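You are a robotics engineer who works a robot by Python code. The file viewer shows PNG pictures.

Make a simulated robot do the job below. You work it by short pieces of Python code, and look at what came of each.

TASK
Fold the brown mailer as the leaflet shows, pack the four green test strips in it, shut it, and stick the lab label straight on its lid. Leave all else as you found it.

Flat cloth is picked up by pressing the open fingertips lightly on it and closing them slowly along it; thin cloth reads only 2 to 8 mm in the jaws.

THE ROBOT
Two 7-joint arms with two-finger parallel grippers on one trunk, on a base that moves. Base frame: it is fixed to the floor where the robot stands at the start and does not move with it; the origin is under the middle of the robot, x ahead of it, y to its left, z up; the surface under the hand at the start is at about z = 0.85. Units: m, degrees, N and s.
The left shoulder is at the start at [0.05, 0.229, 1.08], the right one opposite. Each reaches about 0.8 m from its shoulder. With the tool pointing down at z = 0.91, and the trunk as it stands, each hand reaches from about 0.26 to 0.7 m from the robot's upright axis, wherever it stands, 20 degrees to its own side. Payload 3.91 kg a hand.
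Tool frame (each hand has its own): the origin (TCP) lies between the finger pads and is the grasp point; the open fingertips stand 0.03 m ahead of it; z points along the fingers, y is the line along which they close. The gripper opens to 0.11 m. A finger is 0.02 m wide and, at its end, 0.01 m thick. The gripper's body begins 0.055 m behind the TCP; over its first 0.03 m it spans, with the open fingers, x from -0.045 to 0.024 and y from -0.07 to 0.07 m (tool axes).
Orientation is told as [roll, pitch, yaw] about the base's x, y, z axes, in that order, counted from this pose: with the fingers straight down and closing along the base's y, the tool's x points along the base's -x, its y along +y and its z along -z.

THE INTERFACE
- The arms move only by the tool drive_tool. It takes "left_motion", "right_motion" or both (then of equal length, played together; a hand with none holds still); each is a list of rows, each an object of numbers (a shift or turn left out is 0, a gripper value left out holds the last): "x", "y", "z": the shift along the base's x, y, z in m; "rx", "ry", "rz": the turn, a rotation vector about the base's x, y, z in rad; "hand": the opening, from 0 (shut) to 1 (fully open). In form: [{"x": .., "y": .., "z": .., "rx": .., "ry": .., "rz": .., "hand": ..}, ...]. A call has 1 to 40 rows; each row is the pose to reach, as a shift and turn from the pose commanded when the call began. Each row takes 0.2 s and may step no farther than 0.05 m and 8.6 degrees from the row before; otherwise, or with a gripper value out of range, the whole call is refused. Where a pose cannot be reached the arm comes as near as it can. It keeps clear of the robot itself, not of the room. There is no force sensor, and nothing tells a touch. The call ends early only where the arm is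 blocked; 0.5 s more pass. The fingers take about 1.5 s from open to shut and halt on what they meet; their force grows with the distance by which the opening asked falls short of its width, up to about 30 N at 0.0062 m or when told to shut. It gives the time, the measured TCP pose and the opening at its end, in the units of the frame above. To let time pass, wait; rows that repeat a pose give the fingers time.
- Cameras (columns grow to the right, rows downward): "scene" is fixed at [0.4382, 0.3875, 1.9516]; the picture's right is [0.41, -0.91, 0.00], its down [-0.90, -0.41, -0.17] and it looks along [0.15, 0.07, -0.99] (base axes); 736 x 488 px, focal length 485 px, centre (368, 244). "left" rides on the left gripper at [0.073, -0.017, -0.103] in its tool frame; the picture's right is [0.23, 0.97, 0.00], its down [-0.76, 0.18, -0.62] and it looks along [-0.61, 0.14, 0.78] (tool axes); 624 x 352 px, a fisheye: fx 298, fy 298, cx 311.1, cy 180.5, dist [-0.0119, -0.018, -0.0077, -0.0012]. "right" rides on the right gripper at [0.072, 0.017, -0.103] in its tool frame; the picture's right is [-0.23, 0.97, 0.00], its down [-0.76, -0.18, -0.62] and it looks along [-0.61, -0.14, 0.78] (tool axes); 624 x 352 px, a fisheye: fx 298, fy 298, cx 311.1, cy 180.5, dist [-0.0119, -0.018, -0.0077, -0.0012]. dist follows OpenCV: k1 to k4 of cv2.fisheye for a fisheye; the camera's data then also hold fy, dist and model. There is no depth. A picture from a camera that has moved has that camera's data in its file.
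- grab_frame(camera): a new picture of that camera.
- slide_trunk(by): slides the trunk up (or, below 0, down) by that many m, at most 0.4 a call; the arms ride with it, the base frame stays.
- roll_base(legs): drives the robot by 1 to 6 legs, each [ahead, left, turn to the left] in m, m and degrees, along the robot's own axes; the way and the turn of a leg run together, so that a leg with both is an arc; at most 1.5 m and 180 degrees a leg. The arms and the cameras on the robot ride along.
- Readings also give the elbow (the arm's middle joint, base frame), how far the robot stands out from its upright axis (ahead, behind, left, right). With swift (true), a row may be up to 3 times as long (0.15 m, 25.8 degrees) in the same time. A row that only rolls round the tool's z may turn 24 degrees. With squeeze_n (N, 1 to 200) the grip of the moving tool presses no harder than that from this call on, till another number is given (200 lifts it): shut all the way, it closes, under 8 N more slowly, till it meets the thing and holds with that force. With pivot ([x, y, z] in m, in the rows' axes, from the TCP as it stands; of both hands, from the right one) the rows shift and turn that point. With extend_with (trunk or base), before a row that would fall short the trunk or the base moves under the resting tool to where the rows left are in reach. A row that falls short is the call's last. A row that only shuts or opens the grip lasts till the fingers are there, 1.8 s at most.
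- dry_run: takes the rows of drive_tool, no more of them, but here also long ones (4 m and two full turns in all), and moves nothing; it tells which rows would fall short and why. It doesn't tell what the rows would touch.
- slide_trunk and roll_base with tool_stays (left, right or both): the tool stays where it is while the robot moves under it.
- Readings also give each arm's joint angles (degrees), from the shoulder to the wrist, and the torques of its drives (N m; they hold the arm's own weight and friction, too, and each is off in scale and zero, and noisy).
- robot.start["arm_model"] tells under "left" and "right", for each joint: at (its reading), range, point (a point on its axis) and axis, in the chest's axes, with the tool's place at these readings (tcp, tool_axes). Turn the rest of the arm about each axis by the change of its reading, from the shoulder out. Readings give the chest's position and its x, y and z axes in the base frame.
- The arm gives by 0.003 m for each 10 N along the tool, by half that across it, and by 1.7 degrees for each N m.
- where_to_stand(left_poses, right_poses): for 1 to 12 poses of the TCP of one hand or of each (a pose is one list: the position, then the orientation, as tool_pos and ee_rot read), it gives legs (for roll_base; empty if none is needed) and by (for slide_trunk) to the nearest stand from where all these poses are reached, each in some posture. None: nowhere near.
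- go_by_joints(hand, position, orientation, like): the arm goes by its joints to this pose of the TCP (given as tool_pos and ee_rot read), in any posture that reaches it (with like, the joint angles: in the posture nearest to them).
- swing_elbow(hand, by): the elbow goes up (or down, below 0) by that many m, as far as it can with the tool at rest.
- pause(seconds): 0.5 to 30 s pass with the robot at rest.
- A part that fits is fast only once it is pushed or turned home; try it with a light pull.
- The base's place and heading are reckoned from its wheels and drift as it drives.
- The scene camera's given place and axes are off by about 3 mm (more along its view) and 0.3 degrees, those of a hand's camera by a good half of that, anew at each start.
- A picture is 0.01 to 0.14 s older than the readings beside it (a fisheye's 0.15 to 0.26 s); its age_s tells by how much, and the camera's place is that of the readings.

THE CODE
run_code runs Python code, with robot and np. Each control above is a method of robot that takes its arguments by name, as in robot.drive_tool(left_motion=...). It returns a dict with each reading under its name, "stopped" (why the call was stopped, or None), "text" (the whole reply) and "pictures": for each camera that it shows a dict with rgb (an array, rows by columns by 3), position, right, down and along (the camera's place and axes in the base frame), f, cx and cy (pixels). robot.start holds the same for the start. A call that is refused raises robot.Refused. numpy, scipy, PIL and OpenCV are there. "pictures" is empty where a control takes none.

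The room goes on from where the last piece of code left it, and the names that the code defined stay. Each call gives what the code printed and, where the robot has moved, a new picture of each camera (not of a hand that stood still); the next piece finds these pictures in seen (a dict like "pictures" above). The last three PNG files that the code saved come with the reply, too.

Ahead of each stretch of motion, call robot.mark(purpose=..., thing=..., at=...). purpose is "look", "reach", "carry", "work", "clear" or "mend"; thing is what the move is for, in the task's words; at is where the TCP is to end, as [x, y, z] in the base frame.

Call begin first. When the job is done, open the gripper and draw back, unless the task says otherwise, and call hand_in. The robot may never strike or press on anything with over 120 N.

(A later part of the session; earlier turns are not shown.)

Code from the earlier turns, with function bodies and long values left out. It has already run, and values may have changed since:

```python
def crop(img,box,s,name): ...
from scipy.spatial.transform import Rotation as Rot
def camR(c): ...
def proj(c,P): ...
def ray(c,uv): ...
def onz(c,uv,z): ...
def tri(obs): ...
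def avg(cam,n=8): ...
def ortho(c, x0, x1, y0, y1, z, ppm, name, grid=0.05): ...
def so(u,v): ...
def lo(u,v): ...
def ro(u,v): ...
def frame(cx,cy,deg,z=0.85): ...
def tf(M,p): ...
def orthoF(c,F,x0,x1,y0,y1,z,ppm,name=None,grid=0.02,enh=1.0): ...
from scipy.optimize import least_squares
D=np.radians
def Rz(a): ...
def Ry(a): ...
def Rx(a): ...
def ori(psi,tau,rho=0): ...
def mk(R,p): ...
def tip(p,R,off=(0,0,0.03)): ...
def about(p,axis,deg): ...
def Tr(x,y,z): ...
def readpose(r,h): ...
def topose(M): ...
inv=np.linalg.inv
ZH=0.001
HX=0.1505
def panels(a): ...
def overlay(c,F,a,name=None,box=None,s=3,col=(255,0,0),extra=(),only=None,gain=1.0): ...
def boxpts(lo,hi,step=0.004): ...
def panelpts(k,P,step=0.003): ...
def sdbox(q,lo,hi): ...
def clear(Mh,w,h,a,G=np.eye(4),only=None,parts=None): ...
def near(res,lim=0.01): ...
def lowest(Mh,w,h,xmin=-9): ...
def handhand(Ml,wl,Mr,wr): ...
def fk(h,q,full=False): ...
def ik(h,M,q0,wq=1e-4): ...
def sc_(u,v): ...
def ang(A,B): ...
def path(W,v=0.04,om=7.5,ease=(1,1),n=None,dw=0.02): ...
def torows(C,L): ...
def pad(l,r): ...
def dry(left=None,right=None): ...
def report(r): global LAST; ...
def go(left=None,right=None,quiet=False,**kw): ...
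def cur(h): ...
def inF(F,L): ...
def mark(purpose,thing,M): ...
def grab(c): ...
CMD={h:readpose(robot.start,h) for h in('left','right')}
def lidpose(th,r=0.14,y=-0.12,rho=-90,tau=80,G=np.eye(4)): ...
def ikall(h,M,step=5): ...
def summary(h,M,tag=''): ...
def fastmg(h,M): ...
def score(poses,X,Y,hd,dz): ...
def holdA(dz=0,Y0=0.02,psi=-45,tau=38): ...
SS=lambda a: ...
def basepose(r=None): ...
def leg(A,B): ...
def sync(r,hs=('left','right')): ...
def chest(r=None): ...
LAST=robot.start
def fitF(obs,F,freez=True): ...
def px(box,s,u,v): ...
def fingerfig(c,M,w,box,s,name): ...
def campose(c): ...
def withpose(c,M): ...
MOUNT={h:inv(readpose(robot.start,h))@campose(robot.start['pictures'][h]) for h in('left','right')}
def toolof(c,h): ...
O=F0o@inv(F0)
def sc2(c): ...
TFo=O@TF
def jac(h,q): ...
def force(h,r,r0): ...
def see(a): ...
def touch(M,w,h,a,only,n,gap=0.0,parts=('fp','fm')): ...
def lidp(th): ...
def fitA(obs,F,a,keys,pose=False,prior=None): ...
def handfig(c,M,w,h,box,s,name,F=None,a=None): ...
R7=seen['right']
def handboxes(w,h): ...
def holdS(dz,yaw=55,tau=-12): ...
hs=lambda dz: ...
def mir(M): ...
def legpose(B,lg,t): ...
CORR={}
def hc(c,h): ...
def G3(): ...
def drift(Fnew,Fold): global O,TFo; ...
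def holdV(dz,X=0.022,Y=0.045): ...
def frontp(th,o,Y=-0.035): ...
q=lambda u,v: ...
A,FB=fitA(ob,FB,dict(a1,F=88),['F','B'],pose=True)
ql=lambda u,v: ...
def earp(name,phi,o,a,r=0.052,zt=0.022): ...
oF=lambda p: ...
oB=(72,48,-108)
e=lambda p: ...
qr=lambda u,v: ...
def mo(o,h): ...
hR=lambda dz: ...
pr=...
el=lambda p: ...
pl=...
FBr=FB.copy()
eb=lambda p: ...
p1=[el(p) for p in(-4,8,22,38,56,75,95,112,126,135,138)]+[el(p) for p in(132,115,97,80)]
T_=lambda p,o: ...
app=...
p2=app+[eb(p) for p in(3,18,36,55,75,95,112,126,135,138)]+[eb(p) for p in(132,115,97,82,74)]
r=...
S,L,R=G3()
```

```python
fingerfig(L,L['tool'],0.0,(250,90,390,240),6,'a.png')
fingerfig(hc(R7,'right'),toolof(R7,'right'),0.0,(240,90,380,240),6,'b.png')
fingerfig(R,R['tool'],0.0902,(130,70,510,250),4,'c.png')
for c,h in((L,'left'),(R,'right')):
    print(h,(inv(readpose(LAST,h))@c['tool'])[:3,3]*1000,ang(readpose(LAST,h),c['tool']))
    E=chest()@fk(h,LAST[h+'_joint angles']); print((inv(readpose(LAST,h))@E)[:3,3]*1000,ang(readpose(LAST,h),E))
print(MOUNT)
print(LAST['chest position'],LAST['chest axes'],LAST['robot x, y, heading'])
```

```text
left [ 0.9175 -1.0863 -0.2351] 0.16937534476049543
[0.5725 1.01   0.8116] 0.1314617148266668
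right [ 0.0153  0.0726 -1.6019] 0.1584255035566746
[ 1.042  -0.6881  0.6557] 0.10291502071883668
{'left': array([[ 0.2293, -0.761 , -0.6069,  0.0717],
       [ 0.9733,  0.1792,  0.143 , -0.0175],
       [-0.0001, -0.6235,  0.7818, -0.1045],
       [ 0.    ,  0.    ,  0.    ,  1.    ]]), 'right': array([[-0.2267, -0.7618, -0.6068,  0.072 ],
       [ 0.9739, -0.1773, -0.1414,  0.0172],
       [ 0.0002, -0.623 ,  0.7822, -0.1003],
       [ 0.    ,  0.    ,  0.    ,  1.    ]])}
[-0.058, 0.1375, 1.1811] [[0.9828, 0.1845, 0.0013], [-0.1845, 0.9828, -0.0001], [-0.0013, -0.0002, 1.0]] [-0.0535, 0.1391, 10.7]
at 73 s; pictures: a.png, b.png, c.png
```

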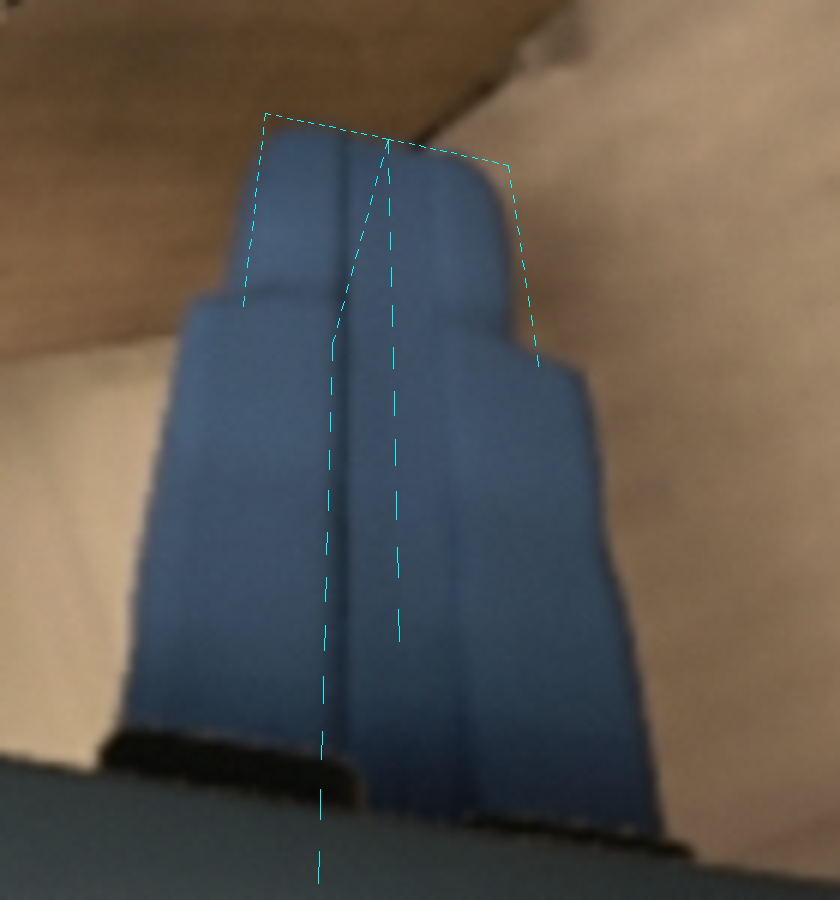

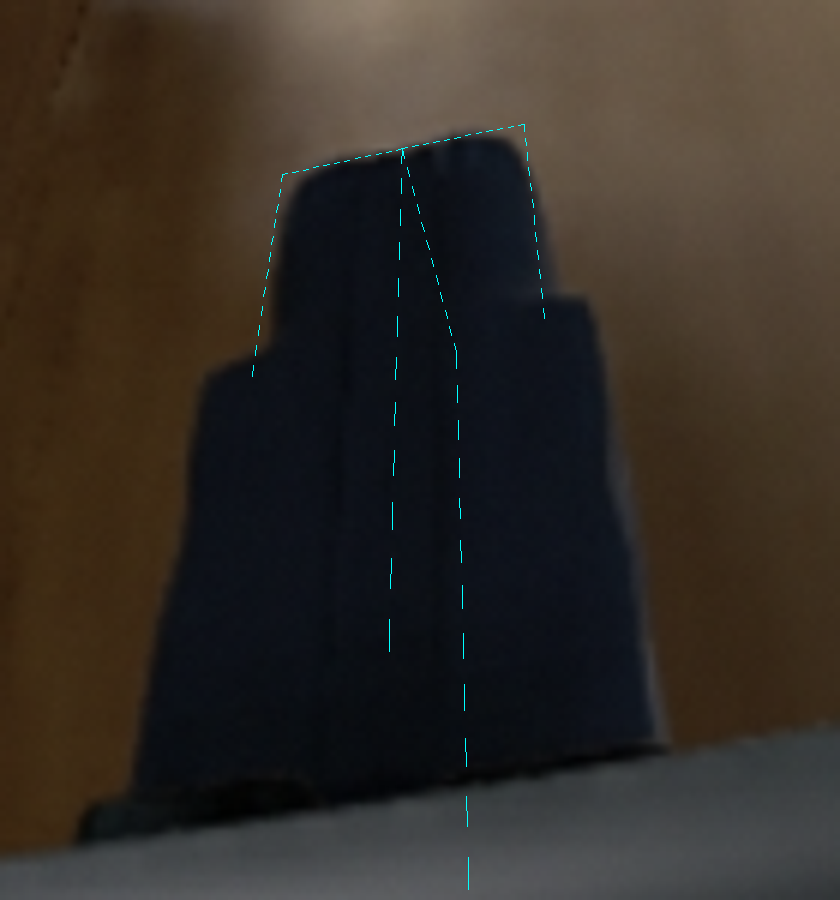

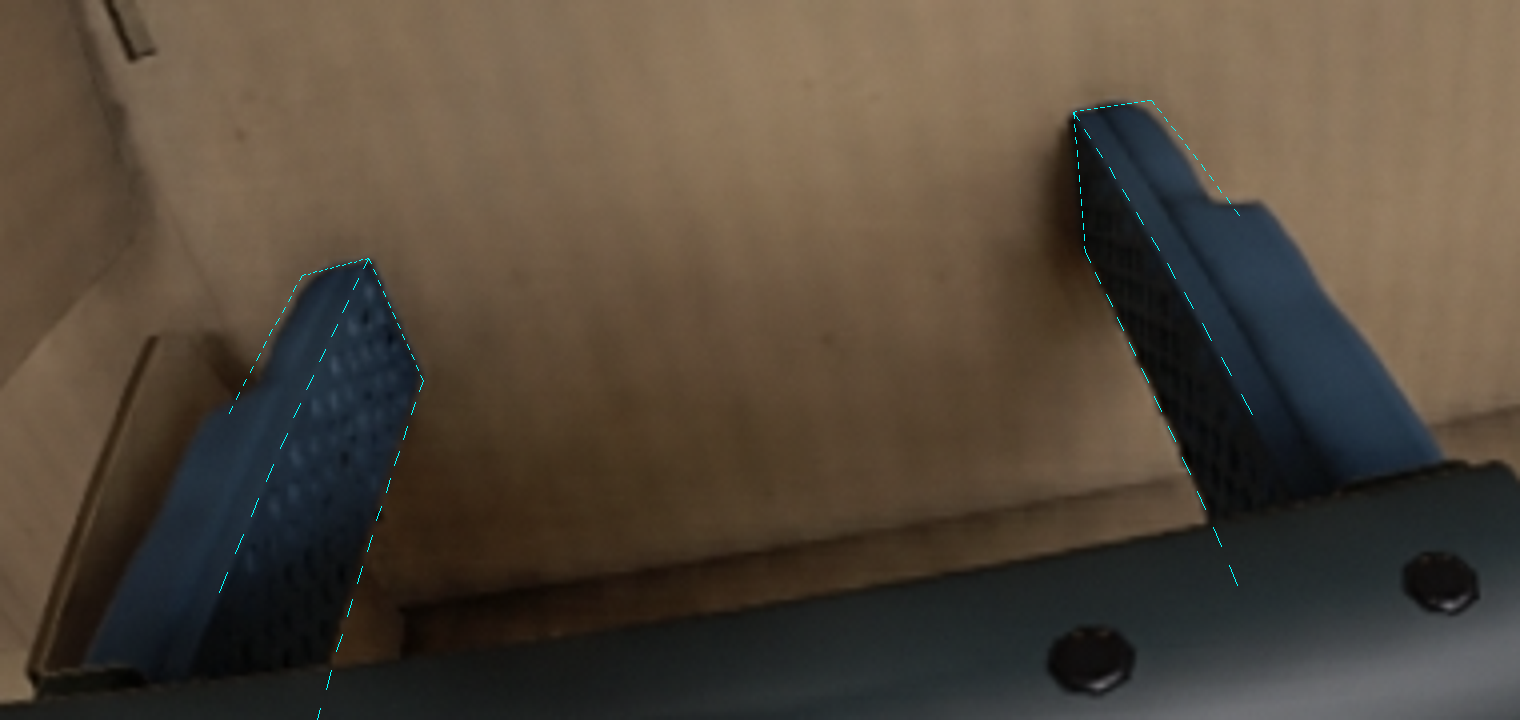

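```python
def nom(p,r_,d_,a_):
    U,_,V=np.linalg.svd(np.array([r_,d_,a_]).T); return mk(U@V,p)
NOM={'left':mk(MOUNT['left'][:3,:3],[0.0727,-0.017,-0.103]),'right':mk(MOUNT['right'][:3,:3],[0.0723,0.017,-0.103])}
TRUE={h:MOUNT[h]@CORR[h] for h in MOUNT}
print({h:TRUE[h][:3,3] for h in TRUE})
def hc(c,h):
    """camera placed relative to the finger tips (which I treat as 0.03 ahead)"""
    tool=campose(c)@inv(NOM[h]); d=withpose(c,tool@TRUE[h]); d['tool']=tool; return d
def fit6(obs,F,a,keys=()):
    n=len(keys)
    def un(p):
        b=dict(a); b.update({k:v for k,v in zip(keys,p)})
        return b,F@mk(Rot.from_rotvec(D(p[n+3:n+6])).as_matrix(),p[n:n+3]/1000)
    p0=np.array([a.get(k,0.) for k in keys]+[0]*6,float)
    def f(p):
        b,Fm=un(p); Pn=panels(b)
        return np.concatenate([proj(c,tf(Fm@Pn[k][0],[X[0],X[1],ZH]))-np.array(uv) for c,k,X,uv in obs]+[(p-p0)*np.r_[[0.02]*n,0.02,0.02,0.05,2,2,0.3]])
    s=least_squares(f,p0,loss='soft_l1'); b,Fm=un(s.x)
    print({k:round(float(b[k]),1) for k in keys},np.round(s.x[n:],1),'res',np.round(np.linalg.norm(f(s.x)[:2*len(obs)].reshape(-1,2),axis=1),1)); return b,Fm
S,L,R=G3(); ql=lambda u,v:(u/2.5,v/2.5)
ob=[(L,'back',(HX,0.114),ql(461,401)),(L,'lid',(0.151,0.107),ql(445,372)),(L,'eBL',(0.133,0.186),ql(663,196)),(L,'eBL',(0.146,0.163),ql(545,280)),(L,'eFL',(-0.133,0.186),ql(783,112)),(L,'outL',(-0.0775,0.193),ql(1410,364)),(L,'inL',(-0.0705,0.2715),ql(1472,735)),(L,'base',(-0.0775,0.116),ql(1203,20))]
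Al,FBl=fit6(ob,FB,A,['eBL','eFL','B'])
overlay(L,FBl,Al,'a.png',(0,0,624,352),2.5)
overlay(R,FB,Al,'b.png',(0,0,624,300),2.5)
```

```text
{'left': array([ 0.0702, -0.016 , -0.0998]), 'right': array([ 0.0714,  0.0163, -0.1003])}
{'eBL': 89.2, 'eFL': 91.0, 'B': 80.5} [ 4.8  9.5  0.5  0.1 -0.4 -0.3] res [0.9 2.  0.6 1.1 1.7 1.2 0.9 2.9]
at 73 s; pictures: a.png, b.png
```

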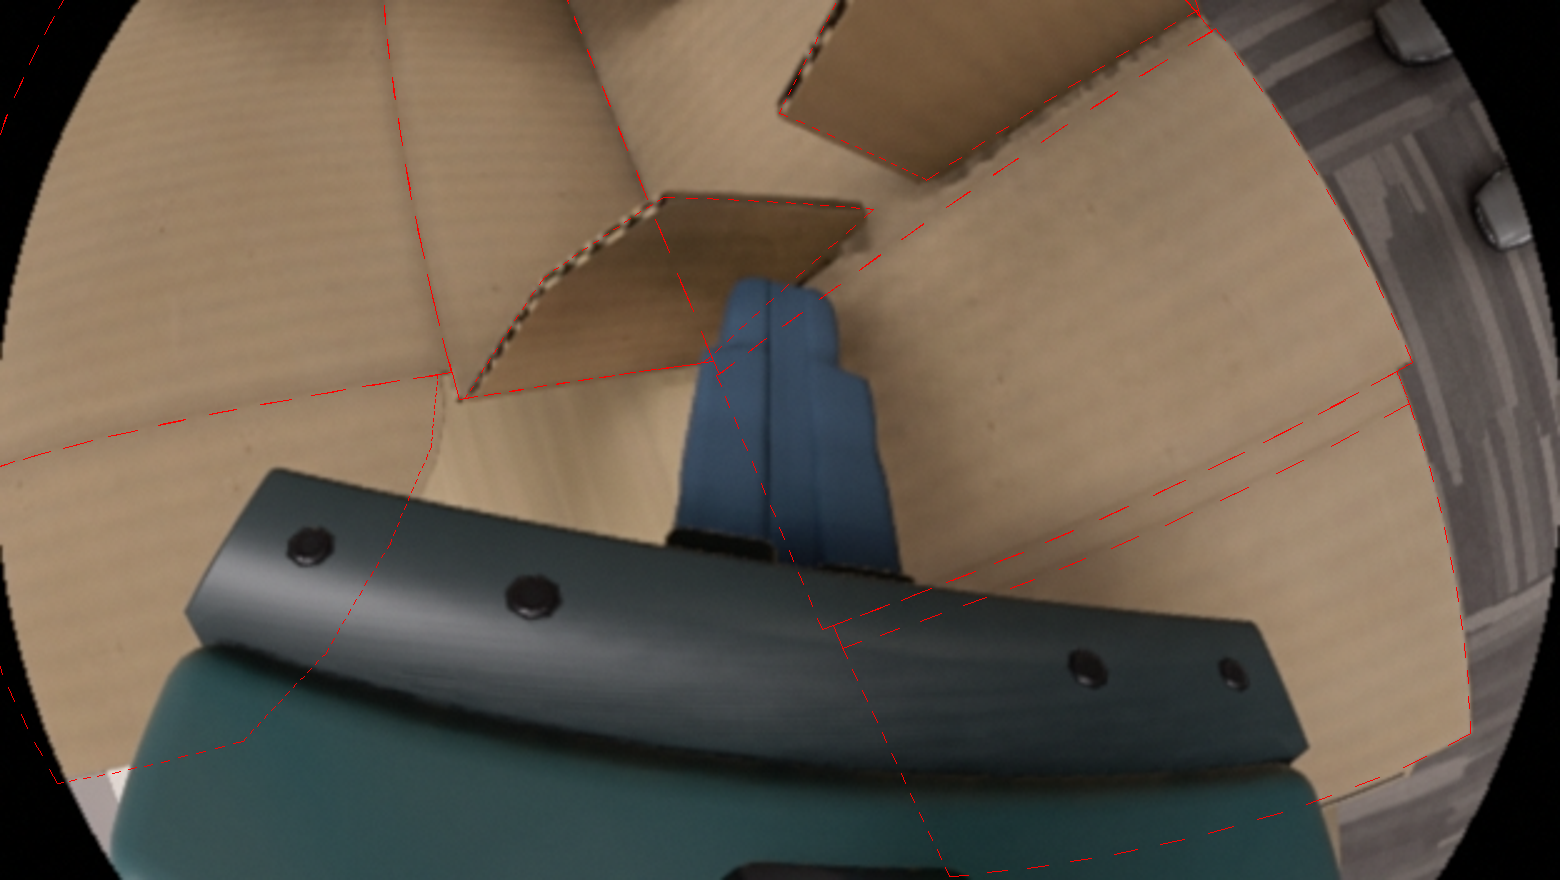

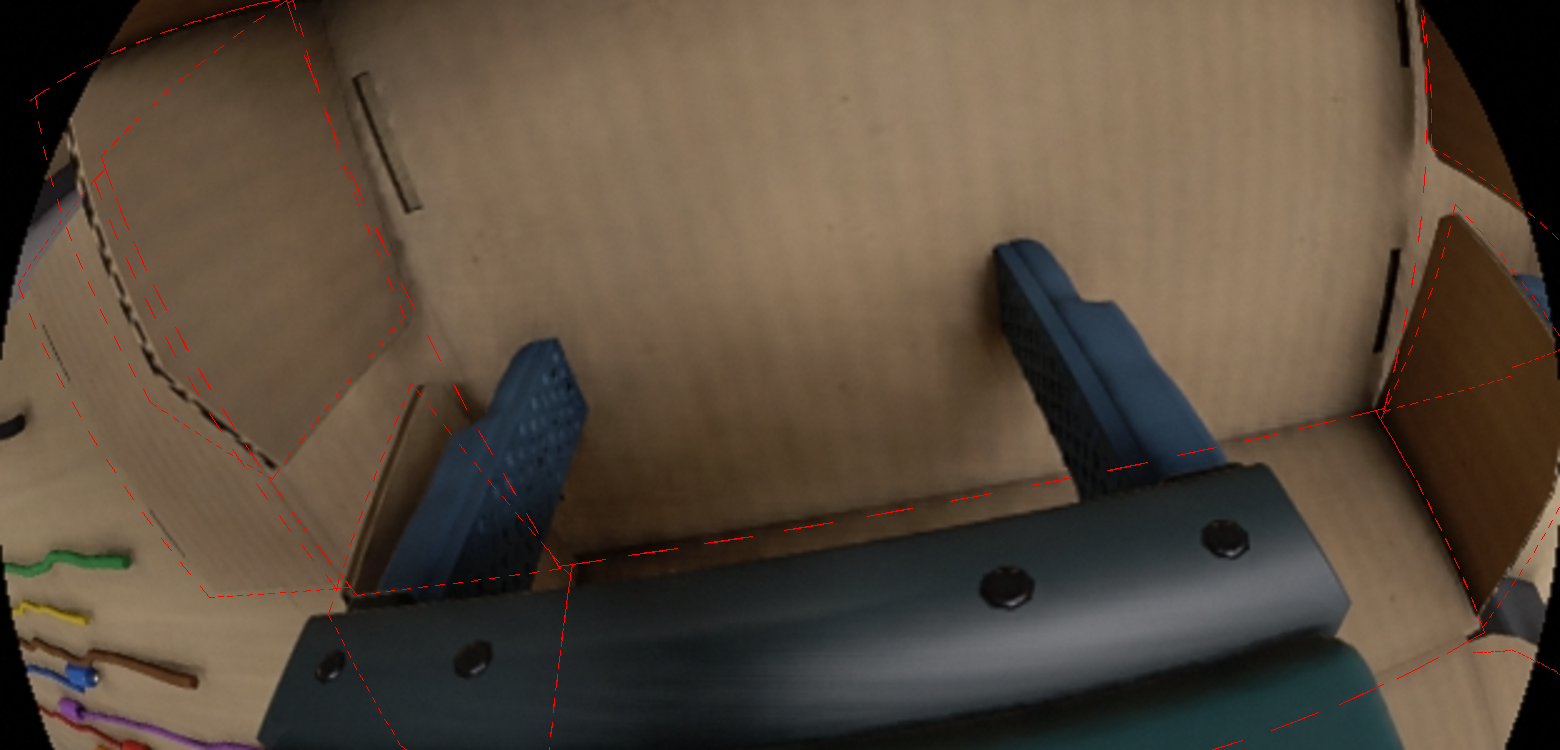

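```python
handfig(S,L['tool'],0,'left',(280,280,410,400),9,'a.png',FB,A)
handfig(S,R['tool'],0.09,'right',(410,290,540,410),9,'b.png',FB,A)
handfig(R,L['tool'],0,'left',(560,60,624,160),9,'c.png',FB,A)
print(tf(inv(FB)@L['tool'],[0,0,0.03]),tf(inv(FB)@CMD['left'],[0,0,0.03]))
```

```text
[0.0336 0.141  0.0367] [0.0349 0.1394 0.0347]
at 73 s; pictures: a.png, b.png, c.png
```

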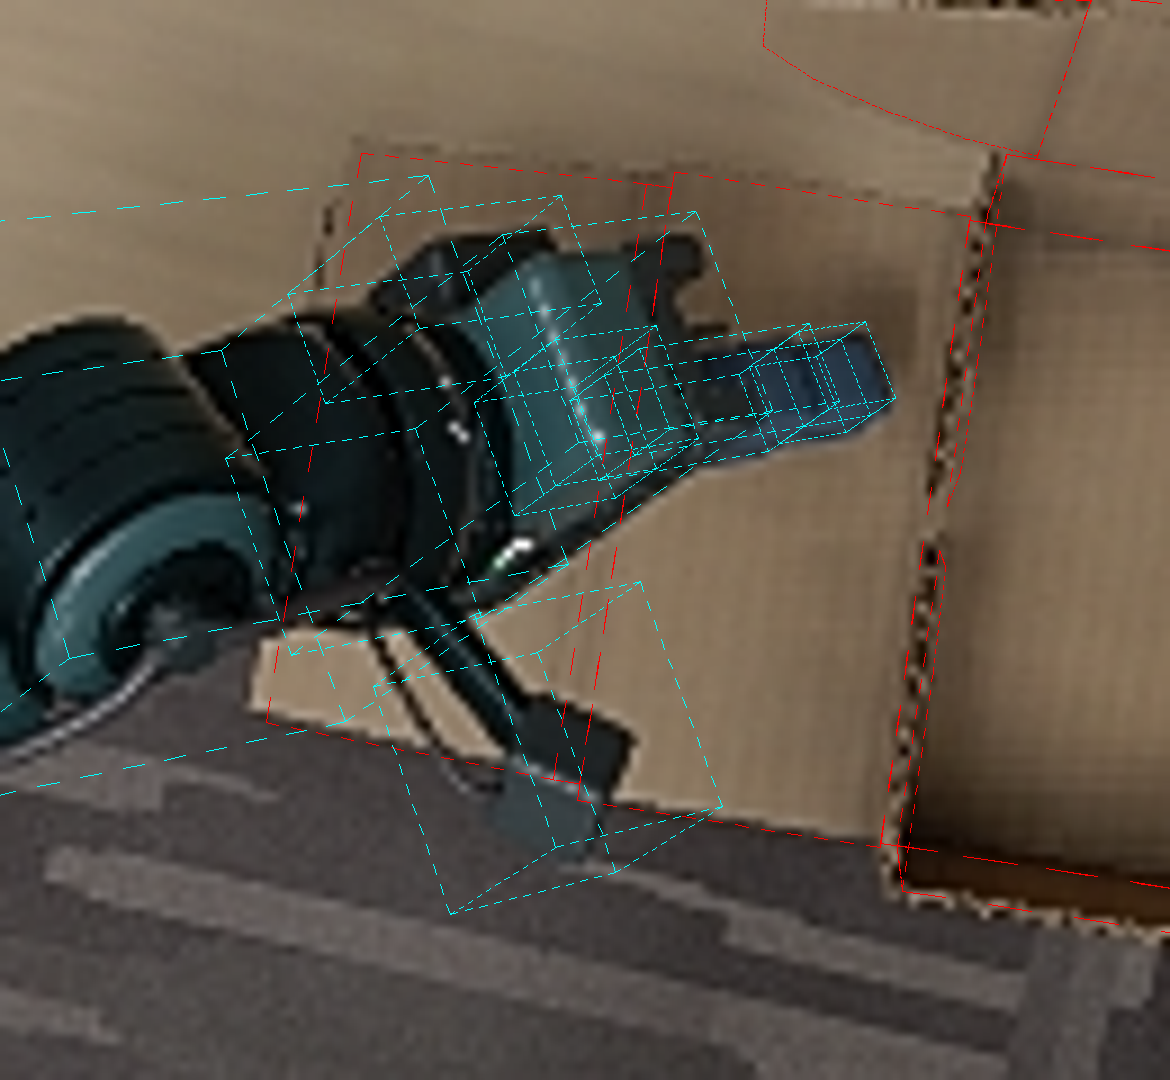

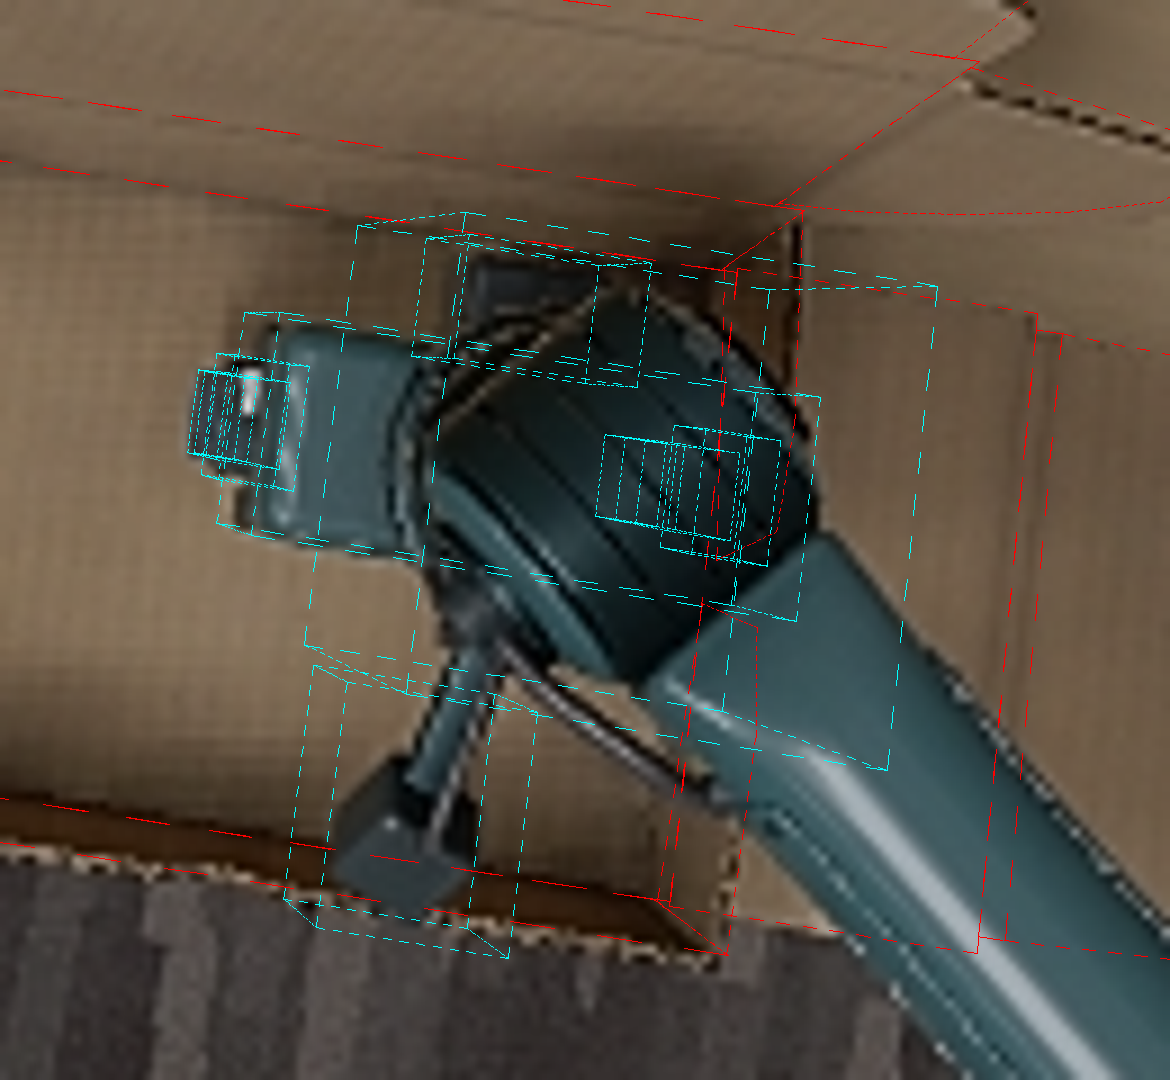

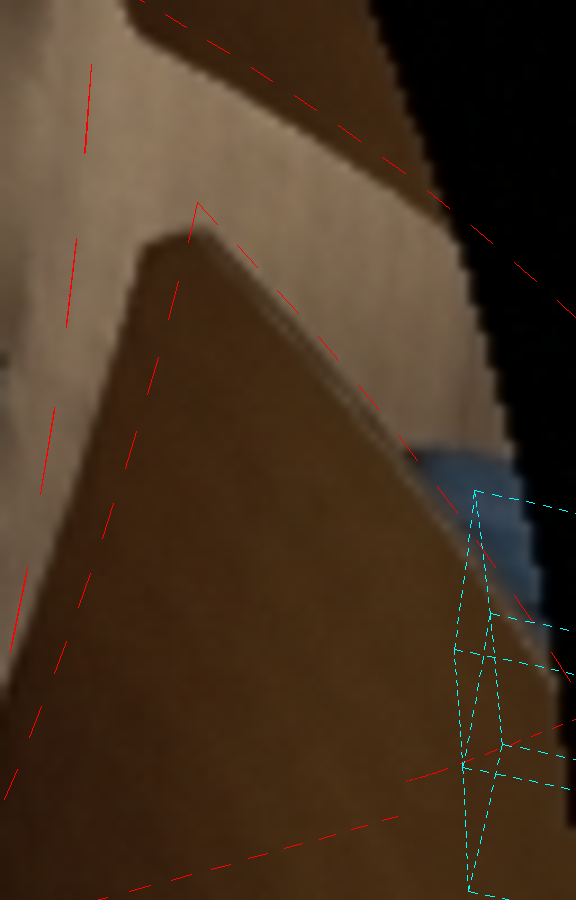

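```python
A.update(B=80.5,eBL=89,eFL=90,F=86.5)
FBl=FB@Tr(0.003,0.004,0)
def sideA(n,S_,a,X0=-0.056):
    """raising the side panel; inner finger under / against the inner wall"""
    h='left' if n=='L' else 'right'; s=1 if n=='L' else -1; inn='m' if n=='L' else 'p'
    b=dict(a); b['S'+n]=S_; G=panels(b)['in'+n][0]
    psi=np.interp(S_,[0,35,90],[55,62,90]); tau=np.interp(S_,[0,35,90],[48,46,24]); R_=mo((psi,tau,-psi),h)
    X=np.interp(S_,[0,25,85],[X0,X0+0.004,-0.008]); d=np.interp(S_,[0,50],[0.026,0.05]); w=float(np.interp(S_,[0,50,90],[0,0,0.056]))
    M=tip(tf(G,[X,s*(0.1995+d),-0.012]),R_,(0,-s*(w/2+0.005),0.03))
    return touch(M,w,h,b,['in'+n],G[:3,2],parts=('f'+inn,'r'+inn)),w,b
def sideB(n,beta,a,d=0.05,X=-0.008):
    h='left' if n=='L' else 'right'; s=1 if n=='L' else -1; inn='m' if n=='L' else 'p'
    b=dict(a); b['S'+n]=90; b['T'+n]=min(beta,90); b['I'+n]=beta-b['T'+n]; G=panels(b)['in'+n][0]
    tau=np.interp(beta,[0,90,150,175],[24,18,7,0]); R_=mo((90,tau,-90),h)
    off=np.interp(beta,[0,50,110],[0.007,0.005,0.001])
    M=tip(tf(G,[X,s*(0.1995+d),-0.008]),R_,(0,-s*off,0.03))      # closed hand: inner pad at the tool's middle
    M=touch(M,0,h,b,['in'+n],G[:3,2],parts=('f'+inn,'r'+inn))
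    p=tf(M,[0,0,0.03]); gap=np.interp(beta,[60,95],[0.010,0.0])
    w=(0.1195+gap-s*p[1])/np.cos(D(tau))
    if beta<70: w=0.056
    return M@Tr(0,s*w/2,0),float(w),b
Rrel=inv(FB)@CMD['right']
for S_ in(0,10,25,45,65,90):
    M,w,b=sideA('L',S_,A); print('S',S_,tf(M,[0,0,0.03]),round(w,3),near(clear(M,w,'left',b),0.008),round(fastmg('left',inv(chest())@FBl@M)))
for be in(15,40,65,80,95,110,125,140,155,170,180):
    M,w,b=sideB('L',be,A); print('b',be,tf(M,[0,0,0.03]),round(w,4),near(clear(M,w,'left',b),0.004),near(clear(Rrel,0.09,'right',b,only=['inL']),0.03),handhand(M,w,Rrel,0.09),round(fastmg('left',inv(chest())@FBl@M)))
```

```text
S 0 [-0.0552  0.2294 -0.0493] 0.0 {'rm/inL': -0.1, 'km/inL': 3.2, 'kp/inL': 3.2, 'rp/inL': 3.3} 22
S 10 [-0.0537  0.2404 -0.0274] 0.0 {'rm/inL': -0.1, 'km/inL': 7.2} 16
S 25 [-0.0513  0.2415  0.024 ] 0.0 {'rm/inL': -0.0} 18
S 45 [-0.0369  0.2229  0.0795] 0.0 {'rm/inL': 0.1, 'fm/inL': 4.8} 27
S 65 [-0.0221  0.193   0.1087] 0.021 {'rm/inL': 0.0, 'fm/inL': 1.1} 36
S 90 [-0.008   0.1531  0.1191] 0.056 {'fm/inL': 0.1, 'rm/inL': 4.6} 41
b 15 [-0.008   0.138   0.1179] 0.056 {'fm/inL': 0.1} {} (0.088, 'fm/body') 43
b 40 [-0.008   0.1153  0.1092] 0.056 {'fm/inL': 0.0} {} (0.0649, 'fm/body') 43
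b 65 [-0.008   0.0975  0.0904] 0.056 {'fm/inL': 0.0} {} (0.0449, 'fm/kp') 43
b 80 [-0.008   0.0946  0.0763] 0.0616 {'fm/inL': 0.0} {'kp/inL': 21.7, 'body/inL': 24.7} (0.0383, 'fm/kp') 43
b 95 [-0.008   0.0915  0.0642] 0.0586 {'fm/inL': 0.0, 'fp/outL': 0.6} {'kp/inL': 20.8, 'rp/inL': 23.3, 'body/inL': 25.6} (0.0362, 'fm/kp') 43
b 110 [-0.008   0.0924  0.0525] 0.056 {'fm/inL': 0.1, 'fp/outL': 0.6} {'rp/inL': 27.3, 'kp/inL': 28.0} (0.0379, 'fm/kp') 41
b 125 [-0.008   0.0952  0.0429] 0.0495 {'fm/inL': 0.0, 'fp/outL': 0.8} {} (0.0397, 'body/body') 42
b 140 [-0.008   0.0995  0.0352] 0.0406 {'fm/inL': 0.1, 'fp/outL': 0.8, 'rp/outL': 4.0} {} (0.0392, 'body/body') 42
b 155 [-0.008   0.1048  0.0298] 0.0296 {'fm/inL': 0.0, 'fp/outL': 0.5, 'rp/outL': 2.8} {} (0.0394, 'body/body') 42
b 170 [-0.008   0.1108  0.0268] 0.0174 {'fm/inL': 0.0, 'fp/outL': 0.5, 'rp/outL': 1.0, 'rp/topL': 1.7, 'rm/inL': 3.1} {} (0.0389, 'body/body') 41
b 180 [-0.008  0.115  0.026] 0.009 {'fm/inL': 0.0, 'rm/inL': 0.0, 'rm/topL': 0.0, 'rp/topL': 0.5, 'rp/outL': 0.5, 'fp/outL': 0.5, 'rm/eFL': 2.5, 'fm/eFL': 2.5} {} (0.041, 'body/body') 40
at 73 s; pictures: none, as the robot has not moved
```

```python
def tableclr(M,w,h):
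    best=9
    for n,(lo,hi) in handboxes(w,h).items():
        q=tf(inv(TFo)@M,boxpts(lo,hi,0.005)); best=min(best,float(sdbox(q,[0,-1,-0.04],[1,1,0]).min()))
    return round(best,4)
sa=lambda S_:(lambda o:(FBl@o[0],o[1]))(sideA('L',S_,A,X0=-0.062))
s0=sa(0)[0]; print(tf(inv(FBl)@s0,[0,0,0.03]))
app=path([cur('left'),(FBl@tip([-0.045,0.2,0.04],mo((62,48,-78),'left')),0),(FBl@tip([-0.098,0.232,0.005],mo((55,48,-55),'left')),0),(s0@inv(s0)@FBl@Tr(-0.024,0.002,0.0)@inv(FBl)@s0,0),(Tr(0,0,-0.002)@s0,0)],v=0.032,om=8,ease=(1,0))
pA=[sa(t) for t in(4,10,17,25,34,43,52,61,70,78,85,89,91)]
print(len(app),dry(app+pA))
for M,w in app: print(near(clear(inv(FBl)@M,w,'left',A),0.01),tableclr(M,w,'left'))
print([(round(w,3),tableclr(M,w,'left')) for M,w in pA])
print([round(float(np.linalg.norm(b[0][:3,3]-a[0][:3,3])),3) for a,b in zip(pA,pA[1:])],[round(ang(a[0],b[0]),1) for a,b in zip(pA,pA[1:])])
```

```text
[-0.0612  0.2294 -0.0406]
9 every row is in reach
{} 0.0276
{} 0.0308
{} 0.032
{} 0.0343
{} 0.0385
{} 0.0486
{} 0.0523
{} 0.0447
{'rm/inL': 1.1, 'rp/inL': 4.5} 0.0171
[(0.0, 0.0163), (0.0, 0.0157), (0.0, 0.0148), (0.0, 0.0252), (0.0, 0.0471), (0.0, 0.0677), (0.003, 0.0856), (0.015, 0.0934), (0.028, 0.0992), (0.039, 0.1019), (0.049, 0.1033), (0.055, 0.1036), (0.056, 0.1037)]
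[0.014, 0.018, 0.027, 0.029, 0.028, 0.027, 0.021, 0.02, 0.016, 0.014, 0.007, 0.004] [np.float64(1.0), np.float64(1.2), np.float64(1.4), np.float64(1.5), np.float64(4.6), np.float64(4.8), np.float64(4.6), np.float64(4.5), np.float64(3.8), np.float64(3.3), np.float64(1.8), np.float64(0.5)]
at 73 s; pictures: scene
```

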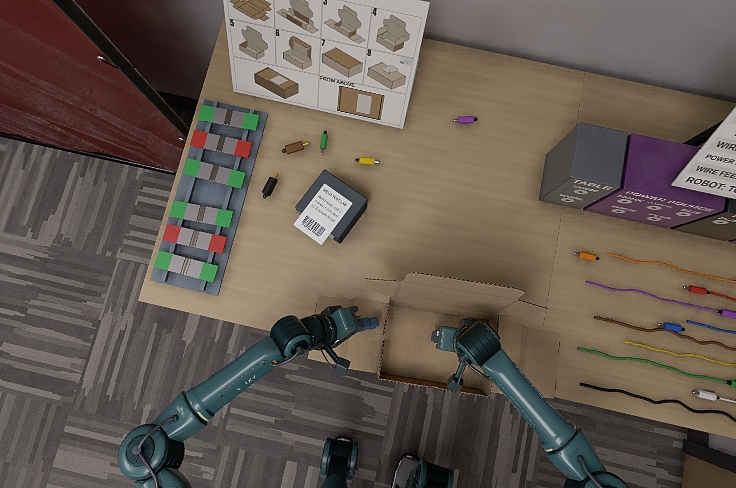

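```python
mark('reach','brown mailer (left side wall)',app[-1][0])
r=go(app,quiet=True)
L=hc(grab('left'),'left'); overlay(L,FBl,A,'c.png',(0,0,624,300),2.5)
print(near(clear(inv(FBl)@L['tool'],0,'left',A),0.01))
```

```text
{'rm/inL': -0.3, 'rp/inL': 3.1}
at 76 s; pictures: scene, left, c.png
```

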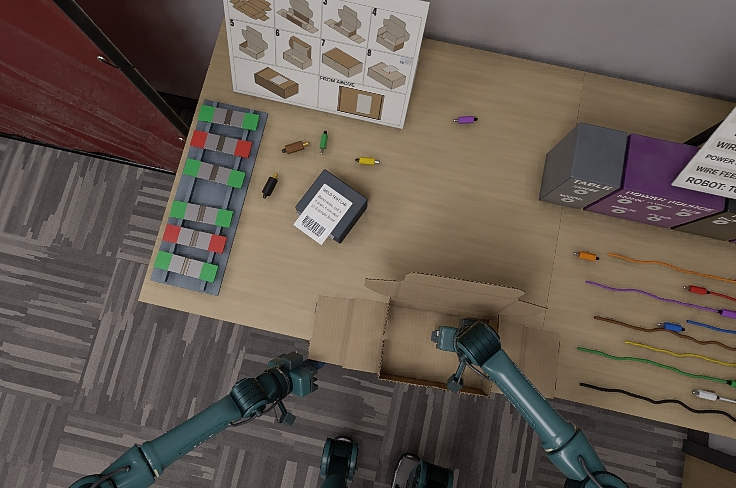

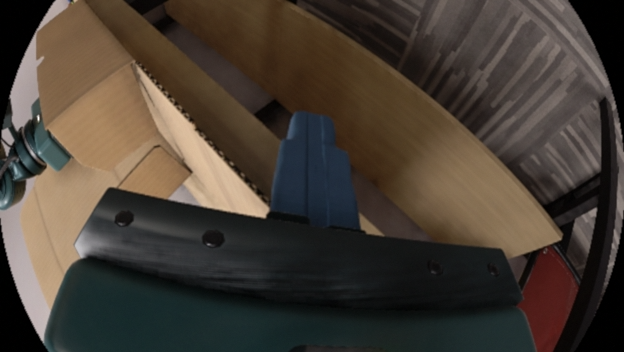

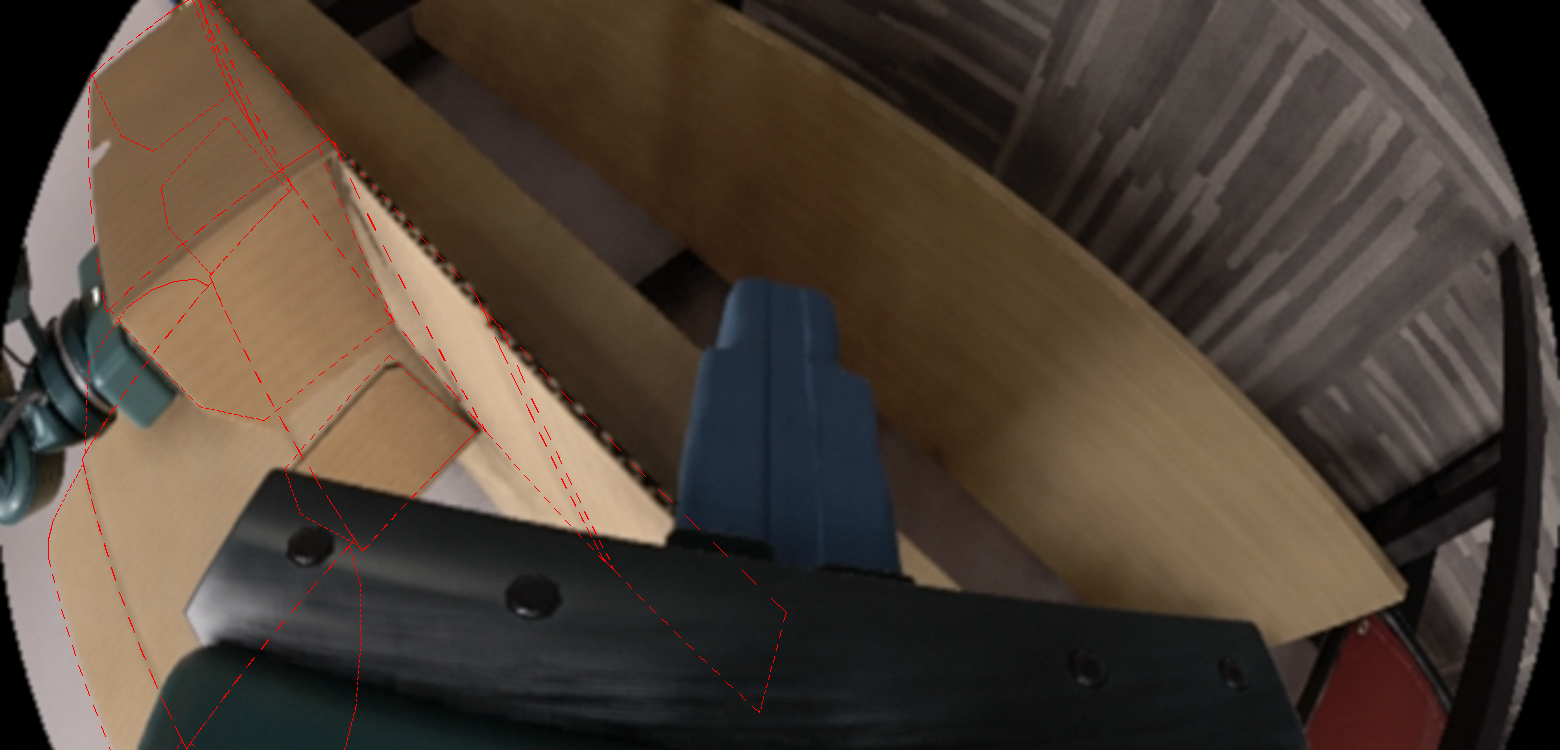

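```python
FBl=FB@Tr(0.004,0.005,0)
pA=[sa(t) for t in(4,10,17,25,34,43,52,61,70,78,85,89,91)]
mark('work','brown mailer (raise the left side wall)',pA[-1][0])
r=go(pA)
S,L,R=G3(); b=dict(A,SL=90)
overlay(L,FBl,b,'b.png',(0,0,624,352),2.5)
overlay(R,FB,b,'a.png',(300,0,624,300),3.5)
overlay(S,FB,b,'c.png',(290,260,590,460),4.5)
```

```text
t=78.8 stopped=None
 left err mm [-1.5  1.2  0.5] 0.2deg open 0.0555 q [  80   47  -78   94  -81   76 -130] tq [14.6  0.6  6.6  2.2  0.3 -0.2  0.1]
 right err mm [ 2.1 -0.   6.9] 0.5deg open 0.0897 q [  78   12  -92   64  -99   81 -132] tq [ 9.8 -2.   2.8  0.9  0.1  0.3  0.1]
at 79 s; pictures: scene, left, b.png, a.png, c.png
```

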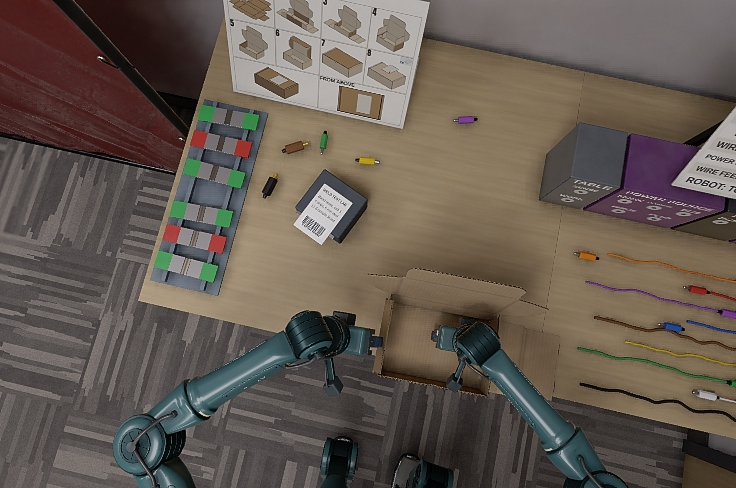

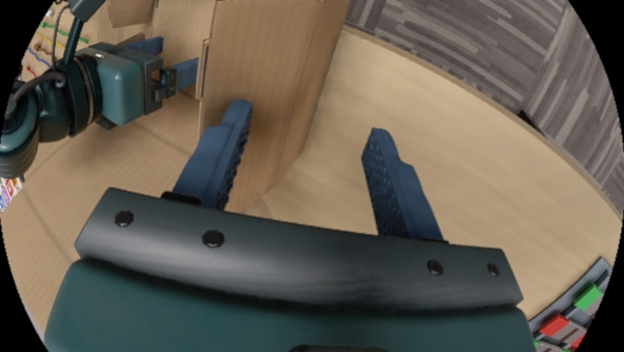

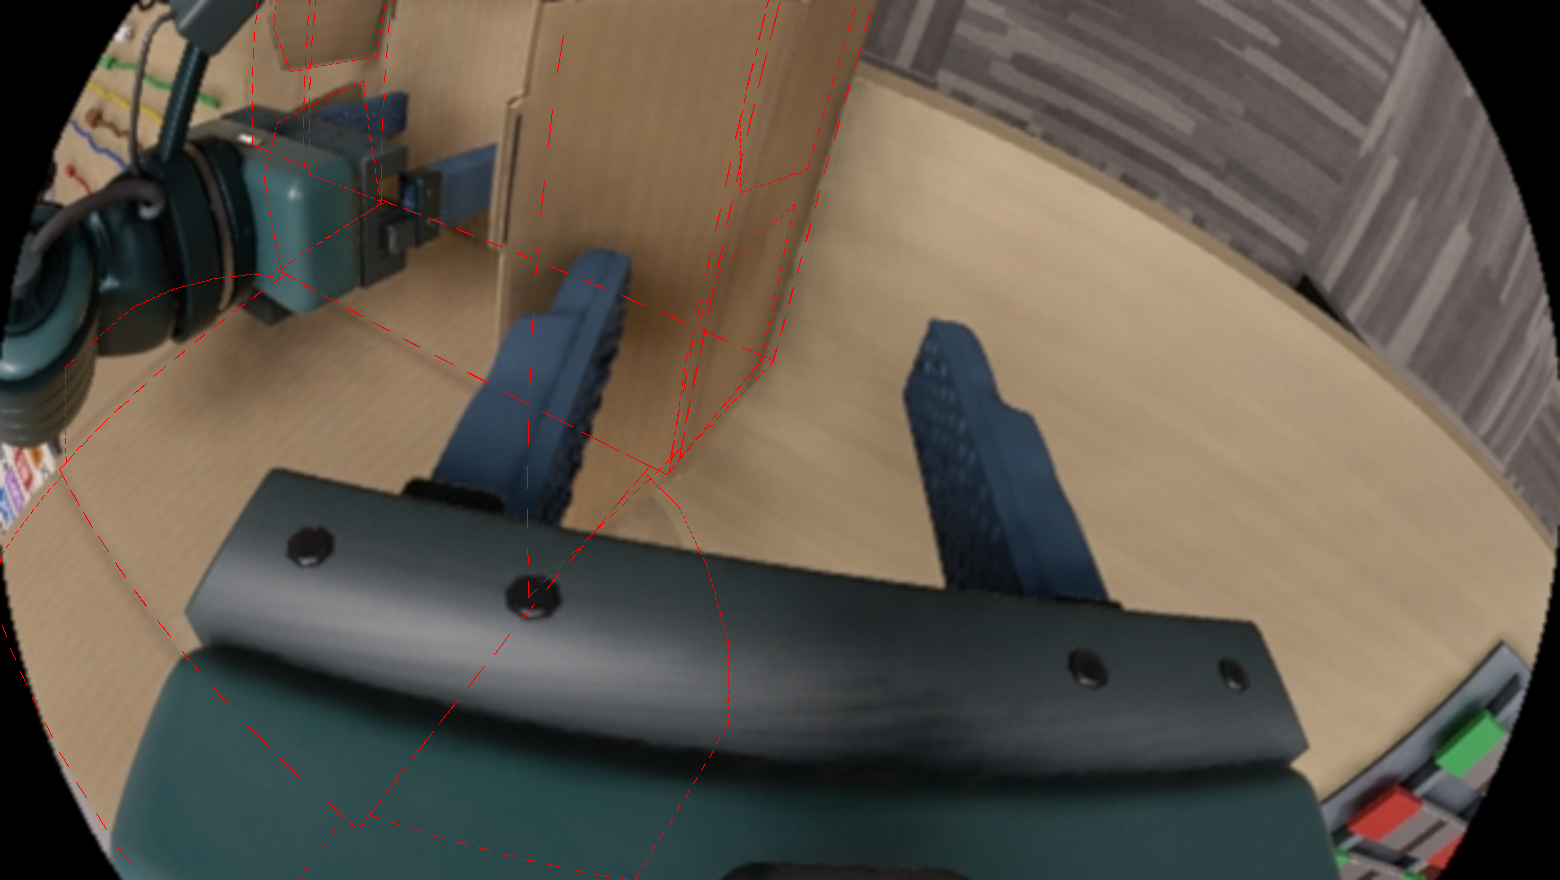

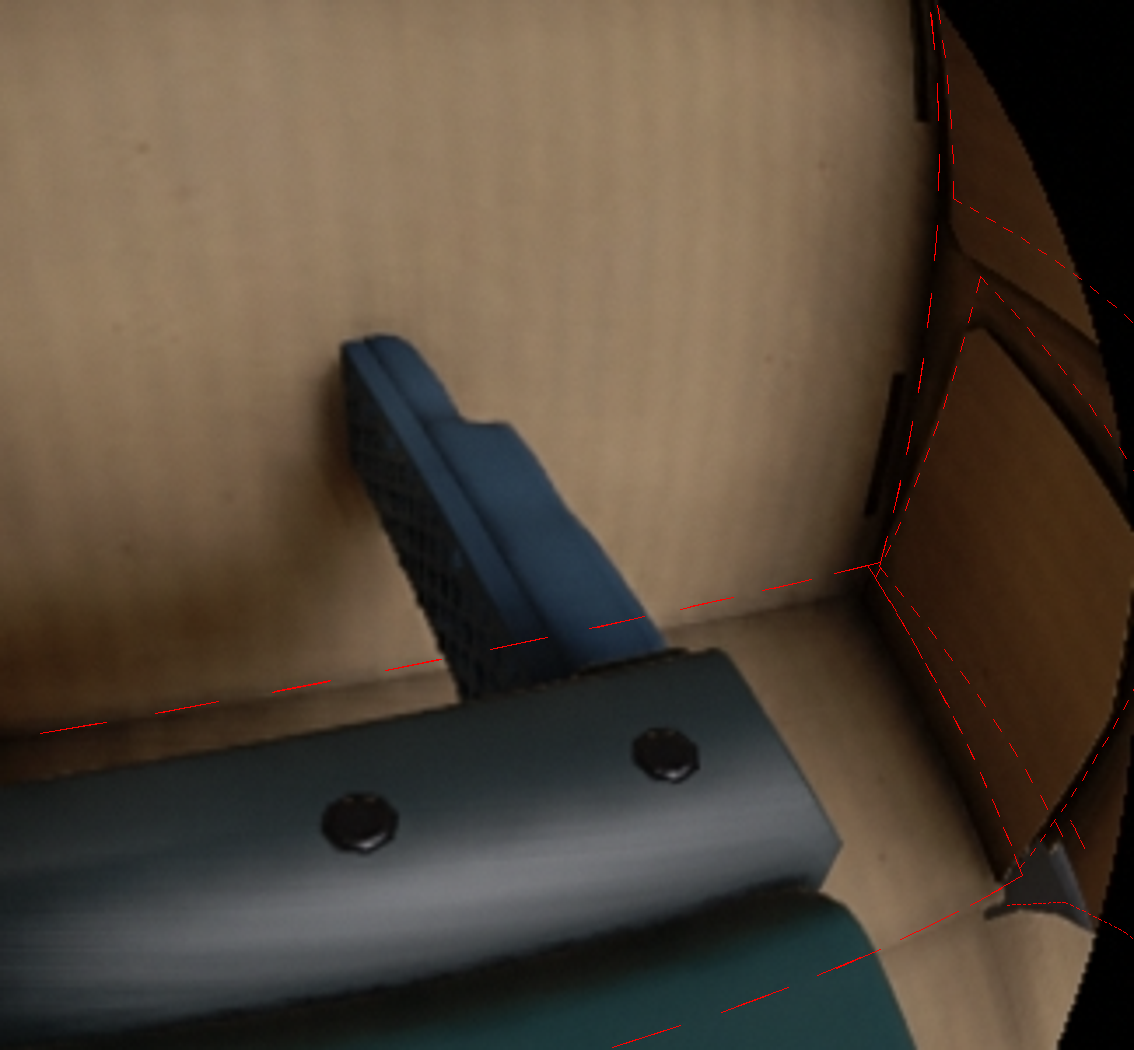

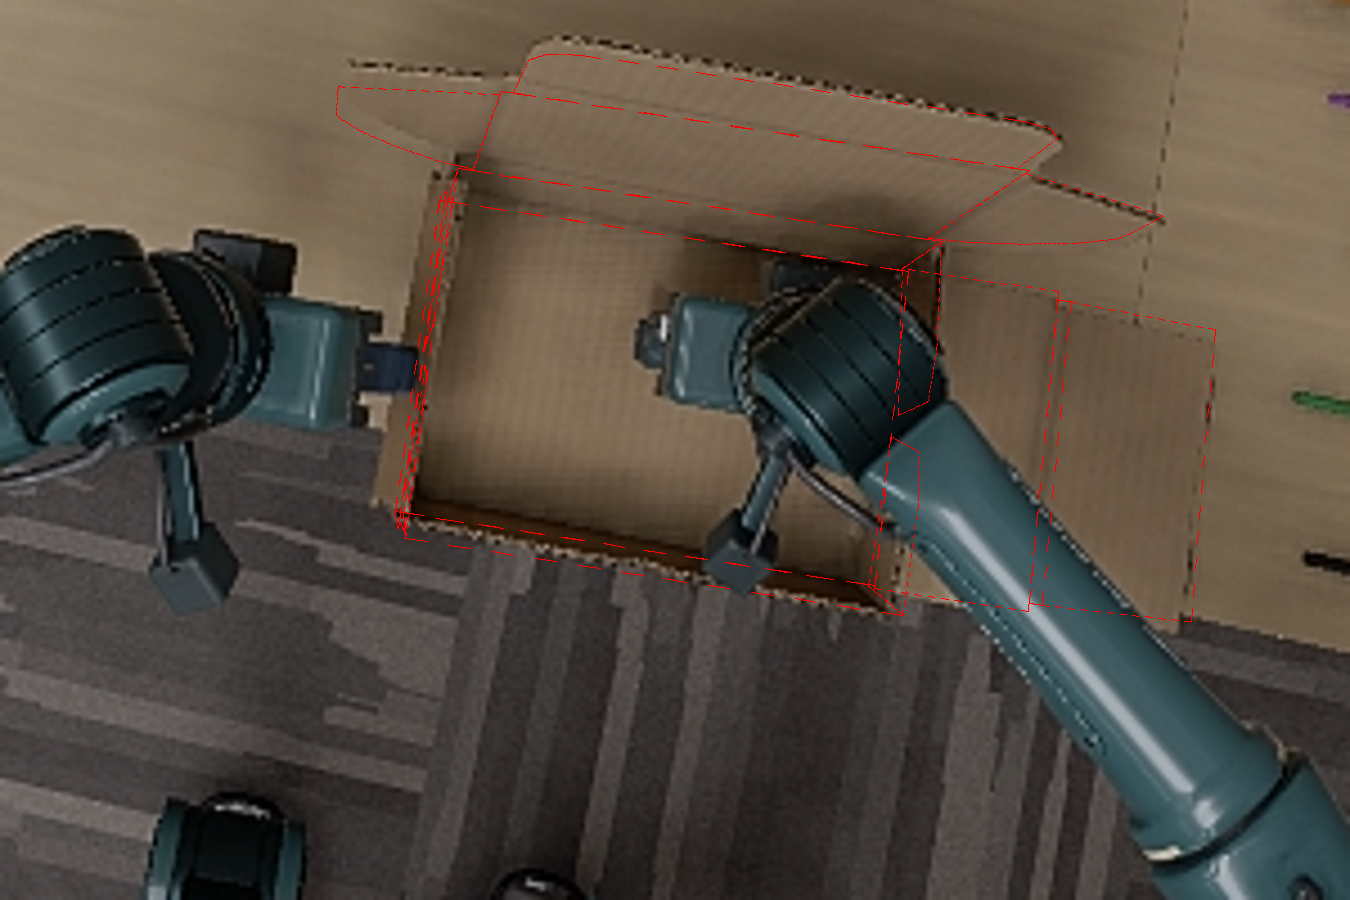

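```python
q=lambda u,v:px((290,260),4.5,u,v)
ob=[(S,'outL',(-0.0775,0.193),q(371,502)),(S,'outL',(0.0775,0.193),q(435,172)),(S,'inR',(-0.0705,-0.2715),q(1179,632)),(S,'inR',(0.0705,-0.2715),q(1215,338)),(S,'dR',(0.269,-0.173),q(1165,222)),(S,'dL',(0.269,0.173),q(349,64)),(S,'front',(-0.1503,-0.114),q(896,613)),(S,'front',(-0.1503,0.114),q(404,520)),(S,'back',(HX,0.114),q(457,157)),(S,'base',(0.0775,-0.116),q(905,272))]
b,Fn=fitA(ob,FB,dict(A,SL=82),['SL','B','F'],pose=True); print(inv(TFo)@Fn)
FB=Fn; A.update(B=b['B'],F=b['F'])
FBl=FB@Tr(0.001,0.003,0)
overlay(L,FBl,dict(b,TL=10,IL=8),'b.png',(0,0,624,352),2.5)
```

```text
{'SL': 83.4, 'B': 80.5, 'F': 86.8} [ 3.8095  1.8247 -1.9024] res [1.2 0.6 0.5 0.6 0.5 0.7 0.5 1.2 1.5 0.7]
[[ 0.9992 -0.0398  0.      0.0524]
 [ 0.0398  0.9992  0.      0.1379]
 [ 0.      0.      1.      0.    ]
 [ 0.      0.      0.      1.    ]]
at 79 s; pictures: b.png
```

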